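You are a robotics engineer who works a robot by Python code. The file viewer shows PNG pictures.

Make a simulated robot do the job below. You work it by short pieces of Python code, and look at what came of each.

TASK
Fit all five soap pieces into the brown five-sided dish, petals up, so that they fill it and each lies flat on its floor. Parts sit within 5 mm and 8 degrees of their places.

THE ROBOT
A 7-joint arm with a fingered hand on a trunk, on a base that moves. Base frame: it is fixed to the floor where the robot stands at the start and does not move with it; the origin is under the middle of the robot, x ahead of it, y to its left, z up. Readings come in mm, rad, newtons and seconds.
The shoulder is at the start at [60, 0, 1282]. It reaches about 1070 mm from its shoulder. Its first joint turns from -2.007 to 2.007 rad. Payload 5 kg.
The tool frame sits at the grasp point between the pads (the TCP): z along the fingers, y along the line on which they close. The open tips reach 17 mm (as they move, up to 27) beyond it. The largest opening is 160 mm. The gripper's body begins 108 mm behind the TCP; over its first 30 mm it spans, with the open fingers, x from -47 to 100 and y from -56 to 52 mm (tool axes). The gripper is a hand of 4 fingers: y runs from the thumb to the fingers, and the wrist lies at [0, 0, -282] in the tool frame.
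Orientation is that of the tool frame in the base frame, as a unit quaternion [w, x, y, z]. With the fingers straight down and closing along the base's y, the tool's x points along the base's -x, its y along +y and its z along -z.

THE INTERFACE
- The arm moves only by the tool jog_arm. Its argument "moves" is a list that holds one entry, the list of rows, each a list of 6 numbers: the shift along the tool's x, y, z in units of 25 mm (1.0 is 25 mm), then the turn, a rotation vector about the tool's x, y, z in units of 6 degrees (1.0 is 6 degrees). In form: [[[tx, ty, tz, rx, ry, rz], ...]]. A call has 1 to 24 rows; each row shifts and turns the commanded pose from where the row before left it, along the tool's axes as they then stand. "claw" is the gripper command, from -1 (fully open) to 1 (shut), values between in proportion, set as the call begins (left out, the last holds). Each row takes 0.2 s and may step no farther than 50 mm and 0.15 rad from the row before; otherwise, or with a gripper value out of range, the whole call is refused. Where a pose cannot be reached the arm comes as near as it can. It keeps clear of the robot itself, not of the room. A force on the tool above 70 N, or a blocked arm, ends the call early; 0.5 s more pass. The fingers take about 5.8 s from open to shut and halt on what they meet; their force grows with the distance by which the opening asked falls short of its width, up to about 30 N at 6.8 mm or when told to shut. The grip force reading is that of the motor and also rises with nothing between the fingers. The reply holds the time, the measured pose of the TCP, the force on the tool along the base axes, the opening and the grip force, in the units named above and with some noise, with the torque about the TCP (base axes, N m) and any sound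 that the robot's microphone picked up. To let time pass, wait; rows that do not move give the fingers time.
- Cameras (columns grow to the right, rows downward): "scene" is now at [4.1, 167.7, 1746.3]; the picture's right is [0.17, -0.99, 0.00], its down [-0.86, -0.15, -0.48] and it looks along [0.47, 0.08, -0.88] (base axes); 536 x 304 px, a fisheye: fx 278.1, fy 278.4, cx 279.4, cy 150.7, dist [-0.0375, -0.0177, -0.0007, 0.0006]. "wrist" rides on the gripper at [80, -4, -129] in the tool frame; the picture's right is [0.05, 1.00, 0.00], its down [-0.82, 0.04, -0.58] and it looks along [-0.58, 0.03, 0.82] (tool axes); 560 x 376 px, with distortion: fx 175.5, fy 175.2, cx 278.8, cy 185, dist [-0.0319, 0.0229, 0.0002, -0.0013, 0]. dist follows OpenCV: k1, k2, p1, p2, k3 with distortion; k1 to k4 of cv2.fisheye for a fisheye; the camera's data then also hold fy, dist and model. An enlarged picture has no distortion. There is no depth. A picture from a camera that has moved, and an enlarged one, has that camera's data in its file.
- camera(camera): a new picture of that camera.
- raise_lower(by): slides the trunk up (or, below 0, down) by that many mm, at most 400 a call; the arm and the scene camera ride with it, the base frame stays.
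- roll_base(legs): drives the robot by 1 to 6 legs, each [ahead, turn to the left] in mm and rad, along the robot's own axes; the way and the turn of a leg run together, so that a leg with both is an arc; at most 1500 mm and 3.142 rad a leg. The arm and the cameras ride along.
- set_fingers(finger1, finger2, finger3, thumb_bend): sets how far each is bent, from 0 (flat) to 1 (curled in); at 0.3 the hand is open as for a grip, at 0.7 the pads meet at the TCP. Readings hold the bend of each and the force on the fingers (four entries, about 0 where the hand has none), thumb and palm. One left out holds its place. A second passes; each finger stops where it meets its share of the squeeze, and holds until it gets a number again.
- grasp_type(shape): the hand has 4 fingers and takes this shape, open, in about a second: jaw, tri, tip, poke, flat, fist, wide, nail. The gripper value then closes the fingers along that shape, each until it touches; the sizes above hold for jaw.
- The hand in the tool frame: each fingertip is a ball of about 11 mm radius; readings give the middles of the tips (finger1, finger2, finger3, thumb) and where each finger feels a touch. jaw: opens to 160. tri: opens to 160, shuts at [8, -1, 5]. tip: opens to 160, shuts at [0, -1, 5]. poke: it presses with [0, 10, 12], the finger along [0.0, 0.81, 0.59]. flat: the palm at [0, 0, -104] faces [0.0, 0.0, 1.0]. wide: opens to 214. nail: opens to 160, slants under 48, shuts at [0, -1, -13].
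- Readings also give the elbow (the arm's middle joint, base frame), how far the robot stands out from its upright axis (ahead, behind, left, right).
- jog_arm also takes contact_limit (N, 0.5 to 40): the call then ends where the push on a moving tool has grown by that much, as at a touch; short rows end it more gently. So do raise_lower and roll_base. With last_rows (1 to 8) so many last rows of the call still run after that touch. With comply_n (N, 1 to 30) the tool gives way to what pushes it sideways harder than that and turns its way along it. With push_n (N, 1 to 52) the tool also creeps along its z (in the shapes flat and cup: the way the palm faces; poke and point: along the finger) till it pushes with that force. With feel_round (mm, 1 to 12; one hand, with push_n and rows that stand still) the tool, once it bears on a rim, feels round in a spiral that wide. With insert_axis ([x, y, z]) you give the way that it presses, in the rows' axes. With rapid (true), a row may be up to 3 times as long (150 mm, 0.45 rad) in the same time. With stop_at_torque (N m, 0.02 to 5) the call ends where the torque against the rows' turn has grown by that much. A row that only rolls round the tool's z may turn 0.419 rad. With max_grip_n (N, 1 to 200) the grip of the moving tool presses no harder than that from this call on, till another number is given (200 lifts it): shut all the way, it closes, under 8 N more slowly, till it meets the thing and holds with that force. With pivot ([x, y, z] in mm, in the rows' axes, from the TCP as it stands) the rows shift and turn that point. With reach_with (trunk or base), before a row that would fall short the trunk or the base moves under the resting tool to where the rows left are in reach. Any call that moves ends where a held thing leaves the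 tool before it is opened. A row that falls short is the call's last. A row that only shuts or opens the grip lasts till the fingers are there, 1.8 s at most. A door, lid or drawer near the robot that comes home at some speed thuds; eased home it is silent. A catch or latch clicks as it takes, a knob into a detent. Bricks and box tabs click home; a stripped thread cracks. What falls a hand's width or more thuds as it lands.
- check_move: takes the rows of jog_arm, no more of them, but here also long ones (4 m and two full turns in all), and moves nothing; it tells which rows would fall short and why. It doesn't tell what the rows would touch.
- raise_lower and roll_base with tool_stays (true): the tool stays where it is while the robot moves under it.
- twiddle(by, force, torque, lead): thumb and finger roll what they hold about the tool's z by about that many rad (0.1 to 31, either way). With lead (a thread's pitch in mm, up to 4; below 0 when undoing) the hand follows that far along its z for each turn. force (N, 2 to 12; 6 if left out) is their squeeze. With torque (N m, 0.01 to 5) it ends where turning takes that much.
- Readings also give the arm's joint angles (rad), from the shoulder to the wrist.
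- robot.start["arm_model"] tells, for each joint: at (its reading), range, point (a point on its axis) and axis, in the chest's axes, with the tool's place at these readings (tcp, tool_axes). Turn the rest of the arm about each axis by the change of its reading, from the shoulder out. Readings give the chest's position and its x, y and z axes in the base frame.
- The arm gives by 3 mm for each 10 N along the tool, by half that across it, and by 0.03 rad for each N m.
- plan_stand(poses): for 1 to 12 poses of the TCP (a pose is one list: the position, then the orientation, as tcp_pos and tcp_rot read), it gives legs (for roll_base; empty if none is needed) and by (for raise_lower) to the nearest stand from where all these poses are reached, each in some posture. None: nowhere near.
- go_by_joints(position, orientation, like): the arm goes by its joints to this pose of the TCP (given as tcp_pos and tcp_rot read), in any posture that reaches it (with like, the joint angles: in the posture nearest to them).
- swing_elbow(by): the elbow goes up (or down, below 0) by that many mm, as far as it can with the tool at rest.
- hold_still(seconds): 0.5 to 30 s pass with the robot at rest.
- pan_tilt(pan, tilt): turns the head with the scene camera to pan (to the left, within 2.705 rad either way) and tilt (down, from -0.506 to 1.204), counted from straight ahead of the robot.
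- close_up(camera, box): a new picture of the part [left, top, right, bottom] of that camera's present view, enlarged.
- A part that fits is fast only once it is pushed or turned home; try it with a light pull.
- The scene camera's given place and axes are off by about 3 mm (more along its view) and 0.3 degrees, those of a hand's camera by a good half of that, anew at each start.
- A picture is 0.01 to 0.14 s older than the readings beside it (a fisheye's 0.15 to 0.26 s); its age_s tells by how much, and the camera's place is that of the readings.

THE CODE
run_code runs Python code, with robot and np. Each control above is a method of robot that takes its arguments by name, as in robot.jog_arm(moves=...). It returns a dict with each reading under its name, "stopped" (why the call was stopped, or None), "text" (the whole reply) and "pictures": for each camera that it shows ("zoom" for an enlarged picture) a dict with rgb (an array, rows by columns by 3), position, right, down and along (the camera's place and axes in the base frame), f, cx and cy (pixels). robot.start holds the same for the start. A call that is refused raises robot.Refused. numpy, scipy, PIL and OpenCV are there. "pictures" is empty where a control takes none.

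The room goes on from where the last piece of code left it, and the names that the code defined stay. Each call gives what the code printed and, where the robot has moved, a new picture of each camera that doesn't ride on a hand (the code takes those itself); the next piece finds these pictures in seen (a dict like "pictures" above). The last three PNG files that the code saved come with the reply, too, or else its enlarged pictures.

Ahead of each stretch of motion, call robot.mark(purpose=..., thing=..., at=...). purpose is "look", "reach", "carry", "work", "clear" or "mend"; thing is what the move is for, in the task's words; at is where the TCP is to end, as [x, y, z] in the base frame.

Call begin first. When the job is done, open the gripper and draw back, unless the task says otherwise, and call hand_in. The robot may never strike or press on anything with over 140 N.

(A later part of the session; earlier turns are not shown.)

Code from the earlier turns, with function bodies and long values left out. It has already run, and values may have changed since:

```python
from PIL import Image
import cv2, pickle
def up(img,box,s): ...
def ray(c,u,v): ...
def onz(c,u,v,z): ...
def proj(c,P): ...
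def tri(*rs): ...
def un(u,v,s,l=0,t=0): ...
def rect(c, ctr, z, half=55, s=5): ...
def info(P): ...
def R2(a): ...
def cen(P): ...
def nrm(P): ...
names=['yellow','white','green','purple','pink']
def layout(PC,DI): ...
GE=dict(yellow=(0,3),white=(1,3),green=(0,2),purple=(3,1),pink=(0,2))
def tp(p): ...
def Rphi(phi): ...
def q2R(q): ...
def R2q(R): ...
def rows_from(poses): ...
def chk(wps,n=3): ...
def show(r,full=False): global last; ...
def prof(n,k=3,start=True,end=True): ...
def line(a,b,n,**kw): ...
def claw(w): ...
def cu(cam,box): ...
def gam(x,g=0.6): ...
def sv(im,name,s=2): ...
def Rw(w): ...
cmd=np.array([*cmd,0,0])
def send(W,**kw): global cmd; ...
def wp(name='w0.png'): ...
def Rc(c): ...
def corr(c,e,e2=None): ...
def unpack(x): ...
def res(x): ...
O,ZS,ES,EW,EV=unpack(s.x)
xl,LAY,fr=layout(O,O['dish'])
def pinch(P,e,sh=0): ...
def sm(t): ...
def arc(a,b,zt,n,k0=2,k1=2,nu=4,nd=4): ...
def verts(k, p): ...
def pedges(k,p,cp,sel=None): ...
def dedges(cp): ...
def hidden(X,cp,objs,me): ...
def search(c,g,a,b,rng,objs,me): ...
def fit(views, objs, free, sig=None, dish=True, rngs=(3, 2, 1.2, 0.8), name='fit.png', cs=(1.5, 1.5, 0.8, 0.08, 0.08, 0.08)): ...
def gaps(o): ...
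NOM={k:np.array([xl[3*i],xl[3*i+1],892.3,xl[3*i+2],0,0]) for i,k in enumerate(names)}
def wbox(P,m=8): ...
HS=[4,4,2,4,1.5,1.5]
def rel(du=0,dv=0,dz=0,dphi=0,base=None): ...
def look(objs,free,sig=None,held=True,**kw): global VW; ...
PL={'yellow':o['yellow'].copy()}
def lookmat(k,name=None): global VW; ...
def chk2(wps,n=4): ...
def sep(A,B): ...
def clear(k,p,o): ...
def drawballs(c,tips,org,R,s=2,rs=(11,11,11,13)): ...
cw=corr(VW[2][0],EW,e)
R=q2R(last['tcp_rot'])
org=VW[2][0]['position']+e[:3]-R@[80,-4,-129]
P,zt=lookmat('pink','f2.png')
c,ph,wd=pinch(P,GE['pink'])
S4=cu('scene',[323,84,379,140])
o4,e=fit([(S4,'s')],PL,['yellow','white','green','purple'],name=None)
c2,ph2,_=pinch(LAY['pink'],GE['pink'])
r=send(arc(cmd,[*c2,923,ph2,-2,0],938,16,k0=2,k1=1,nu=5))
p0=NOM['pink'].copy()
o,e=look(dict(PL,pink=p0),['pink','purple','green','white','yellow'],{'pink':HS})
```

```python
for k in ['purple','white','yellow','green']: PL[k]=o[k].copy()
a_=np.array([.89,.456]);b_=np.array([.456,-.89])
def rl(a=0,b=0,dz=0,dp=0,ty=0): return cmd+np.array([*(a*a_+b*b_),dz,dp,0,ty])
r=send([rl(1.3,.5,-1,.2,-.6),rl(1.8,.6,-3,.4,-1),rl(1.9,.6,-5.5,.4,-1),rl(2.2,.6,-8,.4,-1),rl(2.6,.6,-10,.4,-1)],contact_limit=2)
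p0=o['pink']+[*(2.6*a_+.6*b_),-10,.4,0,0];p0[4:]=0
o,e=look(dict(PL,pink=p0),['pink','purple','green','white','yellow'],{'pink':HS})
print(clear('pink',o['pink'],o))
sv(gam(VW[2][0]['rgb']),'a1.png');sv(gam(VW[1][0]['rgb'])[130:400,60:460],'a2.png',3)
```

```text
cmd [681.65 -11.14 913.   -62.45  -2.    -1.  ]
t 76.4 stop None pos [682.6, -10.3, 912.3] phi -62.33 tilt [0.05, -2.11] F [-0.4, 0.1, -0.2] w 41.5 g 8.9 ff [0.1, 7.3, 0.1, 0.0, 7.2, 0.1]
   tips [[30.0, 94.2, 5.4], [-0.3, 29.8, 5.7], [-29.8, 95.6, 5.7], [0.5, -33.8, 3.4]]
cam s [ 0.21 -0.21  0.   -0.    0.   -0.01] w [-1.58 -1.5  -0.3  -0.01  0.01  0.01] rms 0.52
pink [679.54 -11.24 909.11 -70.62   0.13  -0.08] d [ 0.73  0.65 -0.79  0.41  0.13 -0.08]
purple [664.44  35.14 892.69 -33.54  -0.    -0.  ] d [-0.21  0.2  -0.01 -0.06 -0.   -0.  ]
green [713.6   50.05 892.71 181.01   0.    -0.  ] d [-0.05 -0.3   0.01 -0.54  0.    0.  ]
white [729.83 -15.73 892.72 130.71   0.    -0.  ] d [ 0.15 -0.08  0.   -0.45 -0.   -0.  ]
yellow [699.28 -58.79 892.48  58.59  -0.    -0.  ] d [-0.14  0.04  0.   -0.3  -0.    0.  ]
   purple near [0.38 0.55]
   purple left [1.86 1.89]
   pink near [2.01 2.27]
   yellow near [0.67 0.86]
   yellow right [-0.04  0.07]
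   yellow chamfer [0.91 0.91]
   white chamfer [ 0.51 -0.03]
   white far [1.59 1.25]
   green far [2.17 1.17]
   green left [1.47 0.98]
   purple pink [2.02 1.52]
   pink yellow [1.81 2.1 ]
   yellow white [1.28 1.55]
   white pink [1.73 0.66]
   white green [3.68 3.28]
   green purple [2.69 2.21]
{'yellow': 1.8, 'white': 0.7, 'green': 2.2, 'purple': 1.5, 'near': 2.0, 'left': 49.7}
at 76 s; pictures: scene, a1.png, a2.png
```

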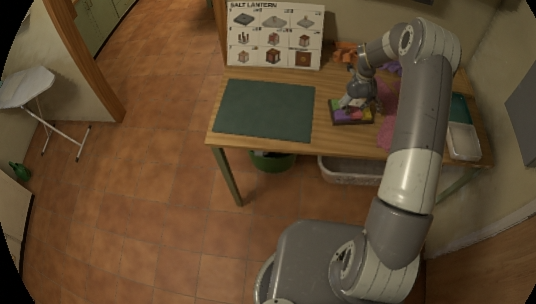

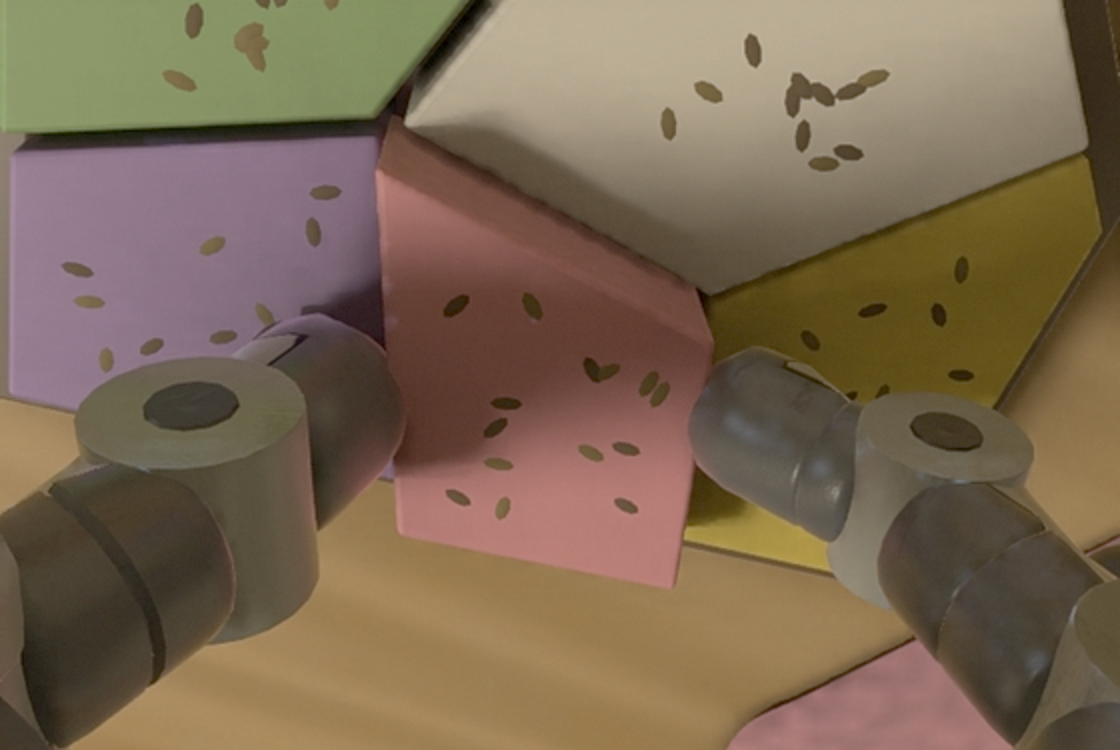

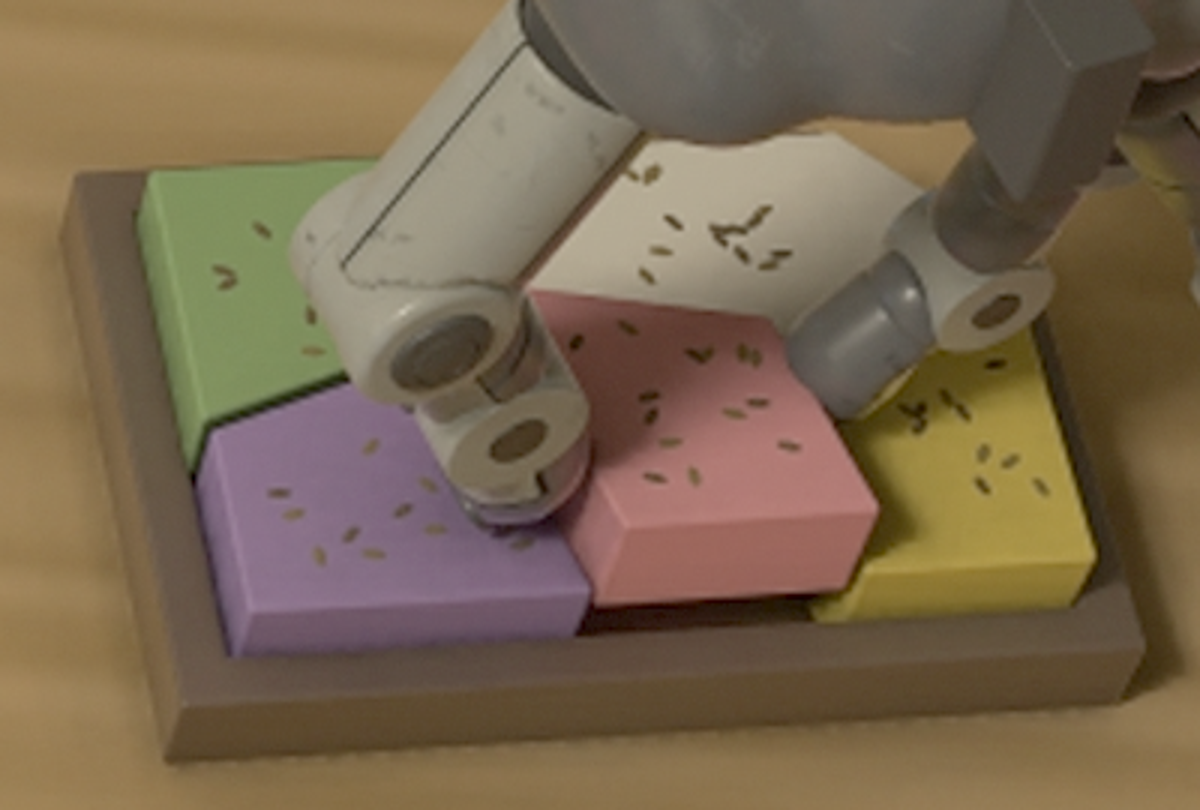

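```python
r=send([rl(0,0,-1.2,-.15),rl(0,0,-2.2,-.3)],contact_limit=1.5)
robot.mark(purpose='clear',thing='pink soap piece',at=[float(x) for x in cmd[:3]])
r=send([cmd.copy()],claw=claw(56))
p0=o['pink'].copy();p0[2]=892.7;p0[4:]=0
o,e=look(dict(PL,pink=p0),['pink','purple','green','white','yellow'],{'pink':HS})
sv(gam(VW[2][0]['rgb']),'a1.png');sv(gam(VW[1][0]['rgb'])[130:400,60:460],'a2.png',3)
```

```text
cmd [681.65 -11.14 910.8  -62.75  -2.    -1.  ]
t 77.4 stop stopped in row 2: the force on the tool changed by as much as was asked; the commanded pose now lies on the row's line, as far along as the tool got pos [683.3, -10.8, 911.8] phi -62.91 tilt [0.15, -2.09] F [-0.3, -0.6, 0.9] w 41.5 g 8.9 ff [0.0, 7.4, 0.0, 0.0, 8.4, 0.1]
   tips [[30.0, 94.2, 5.4], [-0.3, 29.8, 5.7], [-29.8, 95.6, 5.7], [0.5, -33.8, 3.4]]
cmd [681.65 -11.14 910.8  -62.75  -2.    -1.  ]
t 78.9 stop None pos [682.0, -9.7, 911.3] phi -62.91 tilt [0.15, -2.09] F [-0.6, -0.8, 1.1] w 58.2 g 0.0 ff [0.0, 0.1, 0.0, 0.0, 0.4, 0.0]
   tips [[29.9, 124.0, -13.2], [0.4, 38.1, 6.2], [-29.9, 124.5, -14.0], [-0.2, -41.9, 3.8]]
cam s [ 0.36 -0.25  0.    0.    0.   -0.01] w [-1.54  0.03 -1.41  0.01 -0.01  0.  ] rms 0.52
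pink [680.4   -9.54 893.69 -71.4    0.     1.27] d [ 0.86  1.71  0.99 -0.79  0.    1.27]
purple [664.73  34.98 892.69 -33.49  -0.    -0.  ] d [ 0.07  0.04 -0.   -0.01 -0.    0.  ]
green [713.67  50.14 892.71 181.05   0.    -0.  ] d [ 0.01 -0.21  0.01 -0.5   0.   -0.  ]
white [729.8  -15.54 892.72 130.72  -0.    -0.  ] d [ 0.12  0.1   0.   -0.44 -0.   -0.  ]
yellow [699.32 -58.56 892.48  58.54  -0.    -0.  ] d [-0.1   0.27  0.   -0.35 -0.    0.  ]
   purple near [0.59 0.81]
   purple left [2.07 2.14]
   pink near [2.94 2.58]
   yellow near [0.78 0.94]
   yellow right [0.2  0.26]
   yellow chamfer [0.99 0.97]
   white chamfer [0.63 0.09]
   white far [1.57 1.23]
   green far [2.05 1.1 ]
   green left [1.38 0.93]
   purple pink [0.12 0.41]
   pink yellow [3.35 3.09]
   yellow white [1.24 1.46]
   white pink [0.92 0.54]
   white green [3.63 3.21]
   green purple [2.64 2.15]
at 79 s; pictures: scene, a1.png, a2.png
```

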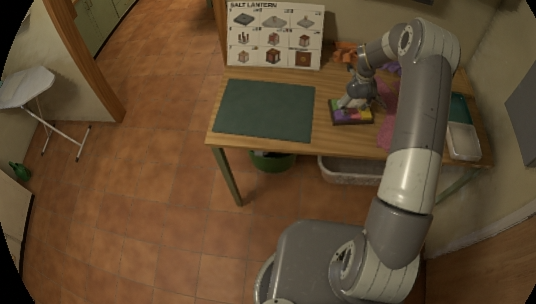

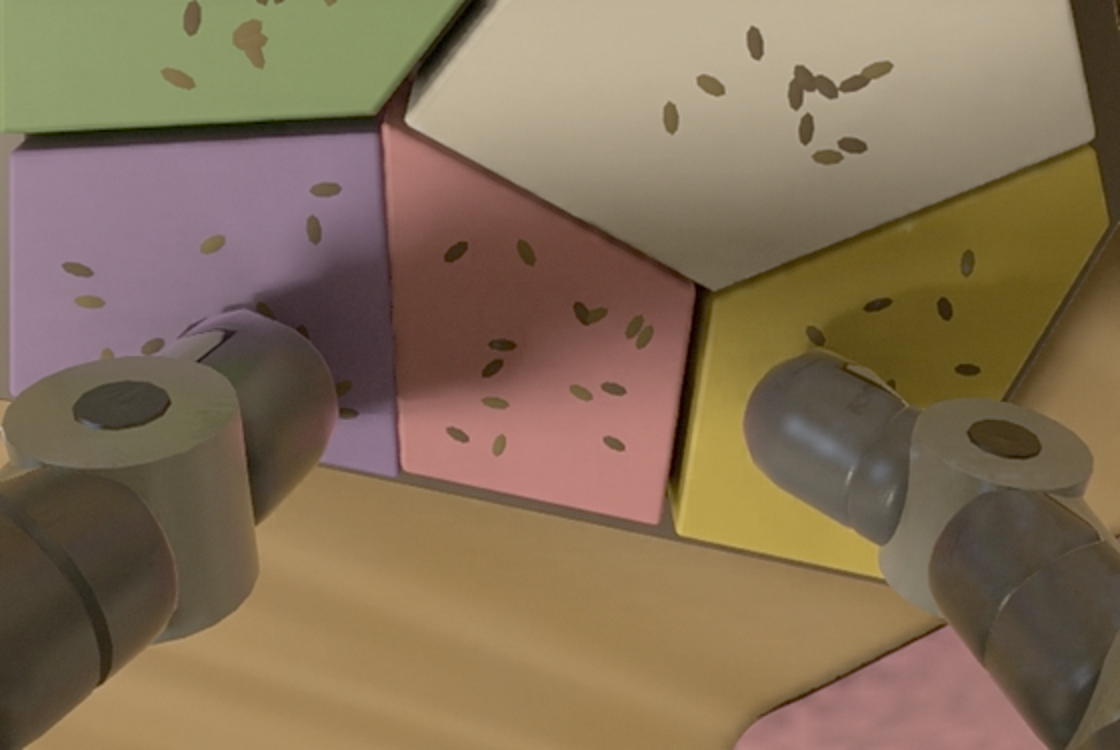

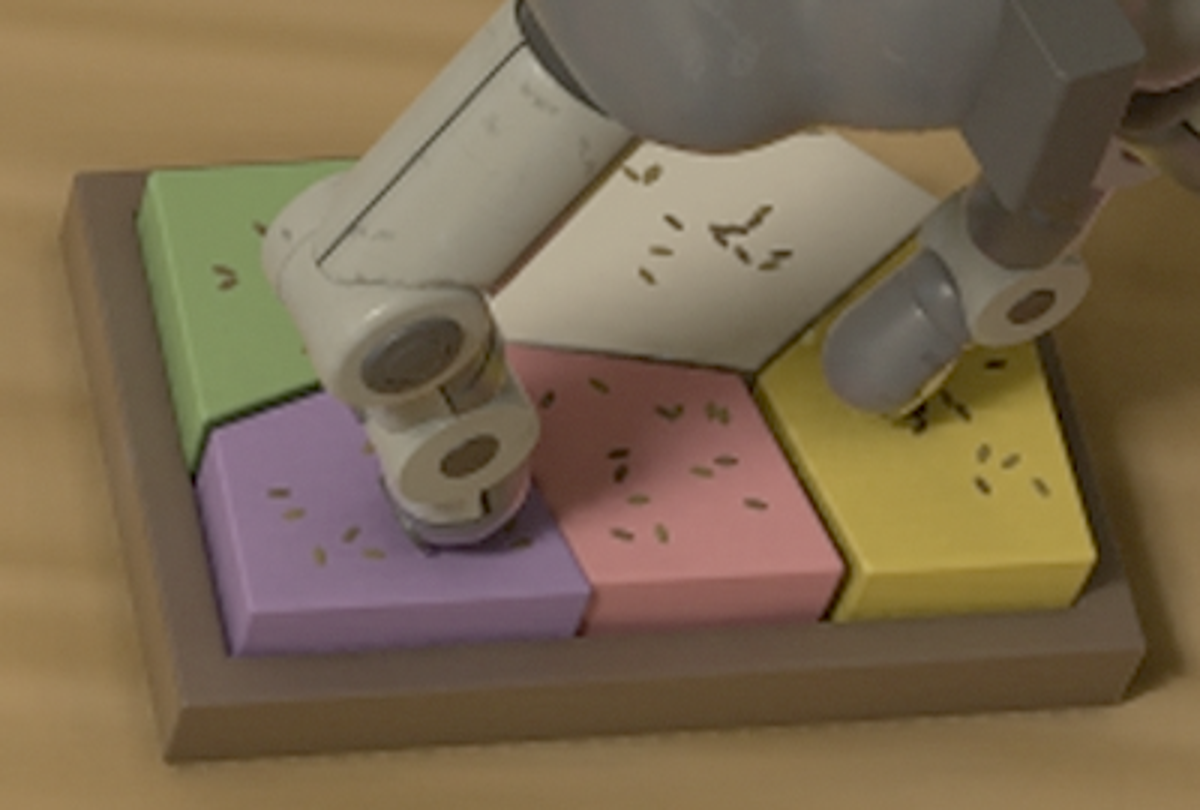

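```python
PL['pink']=o['pink'].copy();PL['pink'][4:]=0;PL['pink'][2]=892.8
tgt=np.array([650,-70,1060,cmd[3],0,0])
robot.mark(purpose='clear',thing='brown five-sided dish',at=[650.,-70.,1060.])
W=[rl(dz=6),rl(dz=18)];W+=line(W[-1],tgt,8,k=2,start=False)
r=send(W,claw=-1)
FS={k:[4,4,2,4,2,2] for k in names}
o,e=look(PL,names,FS,held=False,rngs=(2,1.2,.8))
for k in names: print(k,'off nominal',o[k]-NOM[k])
print(r['text'])
sv(gam(VW[0][0]['rgb']),'a1.png');sv(gam(VW[1][0]['rgb'])[130:400,60:460],'a2.png',3)
```

```text
cmd [ 650.    -70.   1060.    -62.75    0.      0.  ]
t 81.3 stop None pos [650.0, -69.8, 1059.4] phi -62.71 tilt [0.14, -0.08] F [-0.7, 0.8, -0.3] w 158.8 g 0.1 ff [0.0, 0.1, 0.0, 0.1, 0.1, 0.0]
   tips [[29.8, 124.5, -15.2], [0.2, 89.9, 5.6], [-30.3, 123.0, -13.2], [0.0, -92.6, 3.3]]
cam s [ 0.46 -0.18 -0.04  0.   -0.   -0.01] w [-1.    0.76 -2.29 -0.    0.01  0.01] rms 0.42
yellow [699.05 -58.26 893.21  58.53  -0.65  -0.15] d [-0.36  0.57  0.73 -0.36 -0.65 -0.15]
white [729.54 -15.21 893.88 130.94   0.28  -0.47] d [-0.14  0.43  1.17 -0.22  0.28 -0.46]
green [713.84  50.66 893.1  181.37  -0.83   0.2 ] d [ 0.18  0.31  0.39 -0.17 -0.83  0.2 ]
purple [664.55  35.35 893.15 -33.94  -0.75  -1.7 ] d [-0.1   0.4   0.46 -0.45 -0.75 -1.7 ]
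pink [679.24 -10.02 893.49 -71.27   0.42  -1.66] d [-1.17 -0.48  0.69  0.14  0.42 -1.66]
   purple near [1.33 1.07]
   purple left [2.26 2.04]
   pink near [2.84 2.59]
   yellow near [0.59 0.75]
   yellow right [0.3  0.34]
   yellow chamfer [1.18 1.17]
   white chamfer [0.82 0.37]
   white far [1.41 1.29]
   green far [1.7  1.12]
   green left [1.1  0.96]
   purple pink [0.5  0.25]
   pink yellow [2.87 2.71]
   yellow white [1.8 1.8]
   white pink [0.77 0.46]
   white green [3.6 3.1]
   green purple [1.98 2.15]
yellow off nominal [-0.57 -0.96  0.91 -0.03 -0.65 -0.15]
white off nominal [ 0.08 -1.55  1.58 -0.31  0.28 -0.47]
green off nominal [-0.02  0.8   0.8  -0.13 -0.83  0.2 ]
purple off nominal [-0.63 -0.5   0.85 -0.31 -0.75 -1.7 ]
pink off nominal [ 0.49  0.88  1.19 -0.13  0.42 -1.66]
time: 81.3
tcp_pos: [650.0, -69.8, 1059.4]
tcp_rot: [0.001, 0.972, 0.236, 0.001]
contact_force: [-0.7, 0.8, -0.3]
moment: [0.02, -0.03, 0.02]
gripper_width: 158.8
grip_force: 0.1
shape: tip
bend: [0.01, 0.3, 0.02, 0.27]
finger forces: [0.0, 0.1, 0.0, 0.1, 0.1, 0.0]
fingertips: [[29.8, 124.5, -15.2], [0.2, 89.9, 5.6], [-30.3, 123.0, -13.2], [0.0, -92.6, 3.3]]
joint angles: [0.269, 0.665, 0.209, 1.613, -0.449, 1.028, 0.827]
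elbow: [322.5, -65.8, 1560.9]
joints allow a turn about the tool's z of: [4.014, -4.189]
trunk travel left (down, up): [-891.0, 99.0]
robot x, y, heading: [0.3, 1.0, -0.002]
stands out: [750.0, 302.0, 345.0, 345.0]
chest position: [0.4, 0.6, 1280.9]
chest axes: [[1.0, 0.0, 0.0001], [0.0, 1.0, 0.0001], [-0.0001, -0.0001, 1.0]]
head pan, tilt: [0.173, 1.072]
at 81 s; pictures: scene, fit.png, a1.png, a2.png
```

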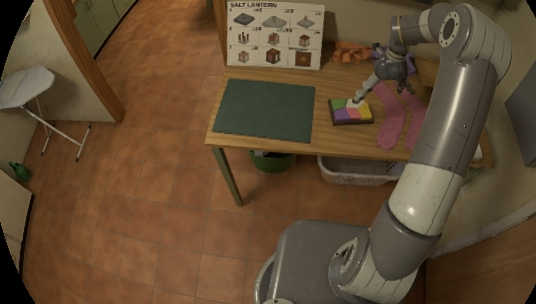

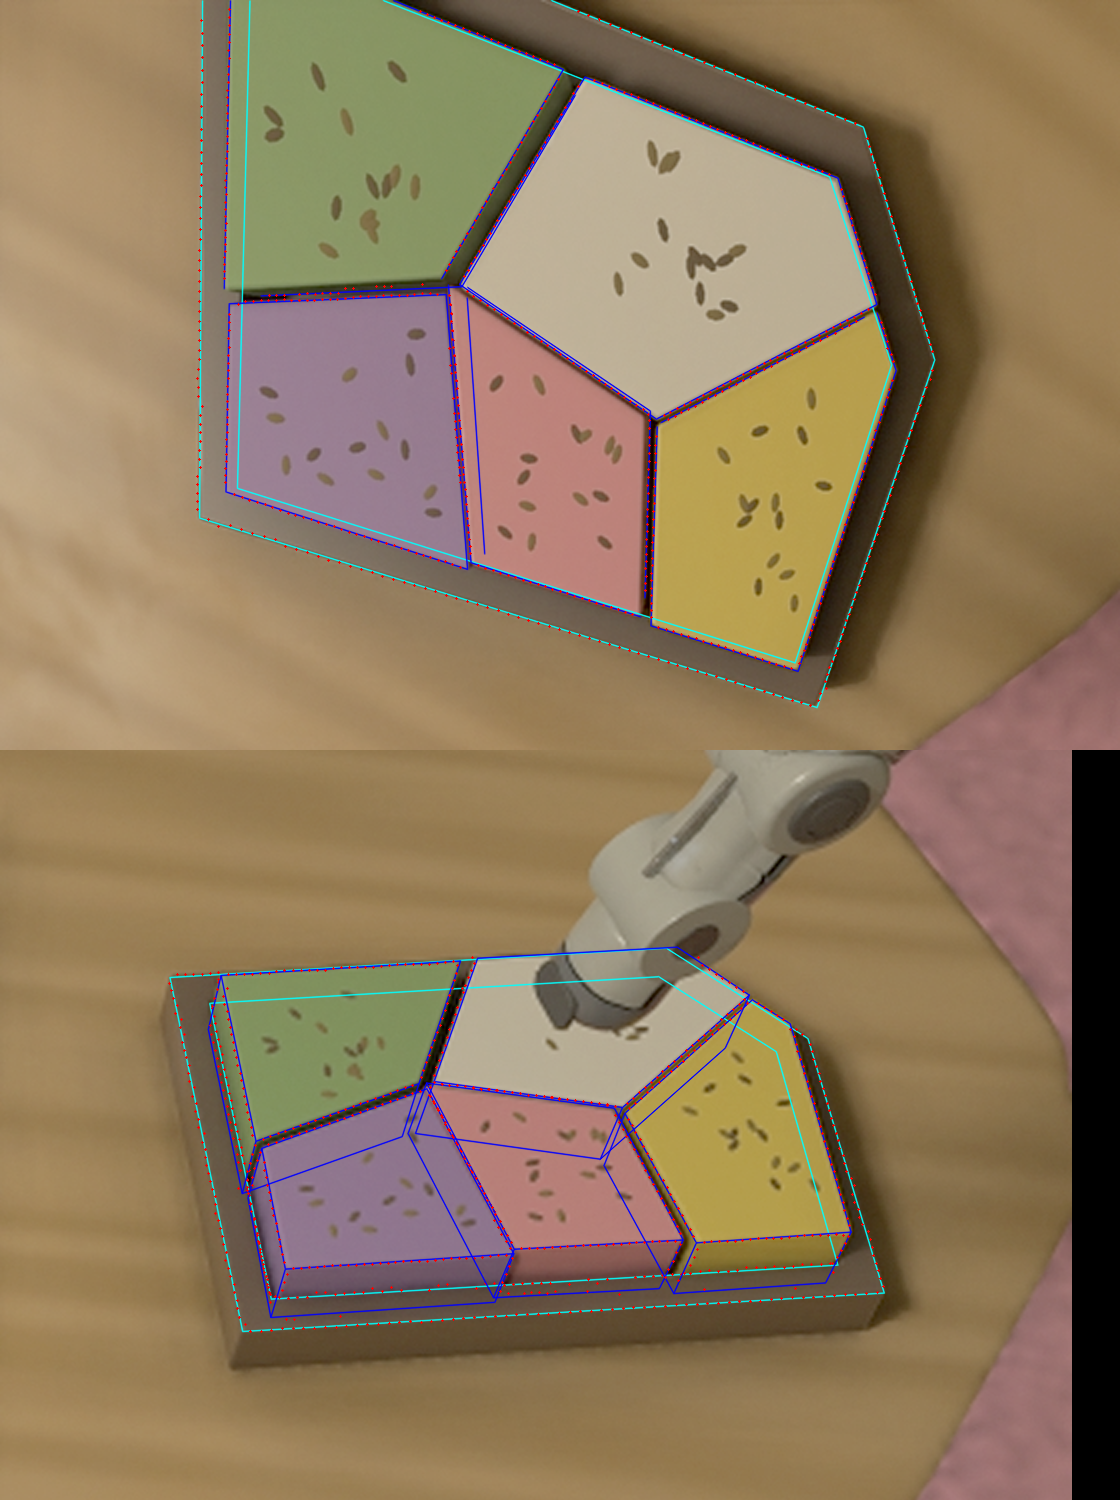

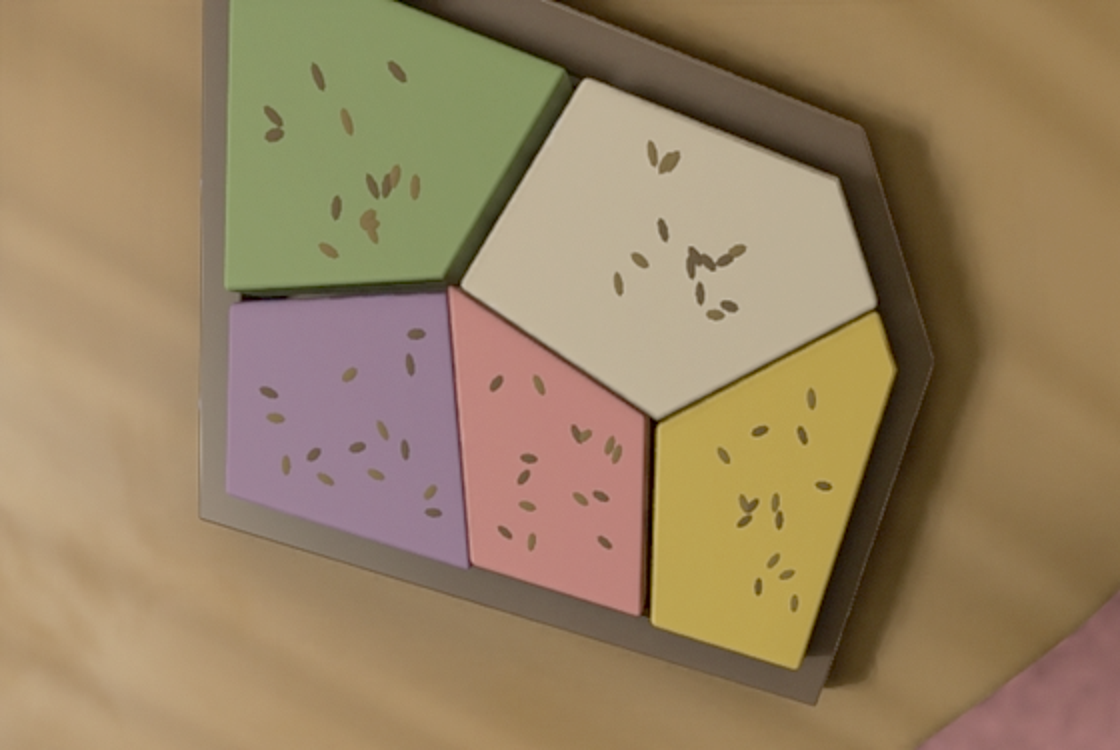

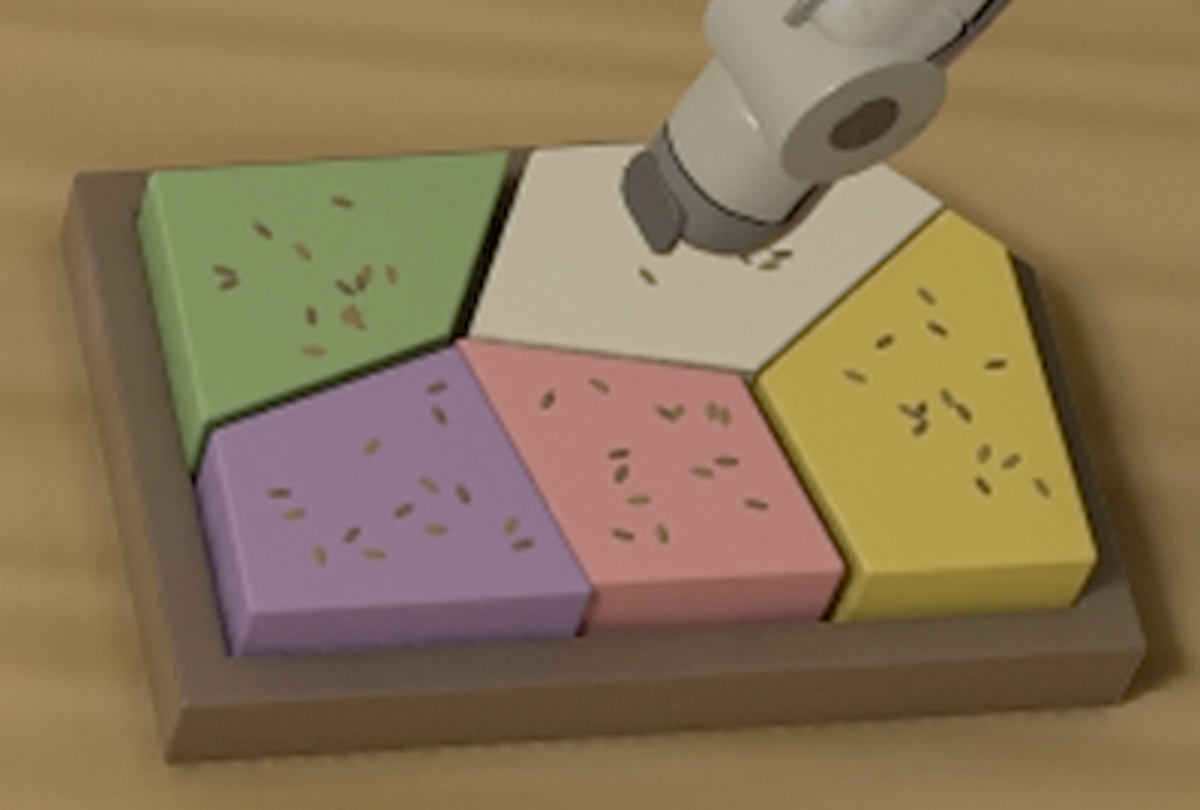

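Request:
hand_in()

```text
Handed in.
```

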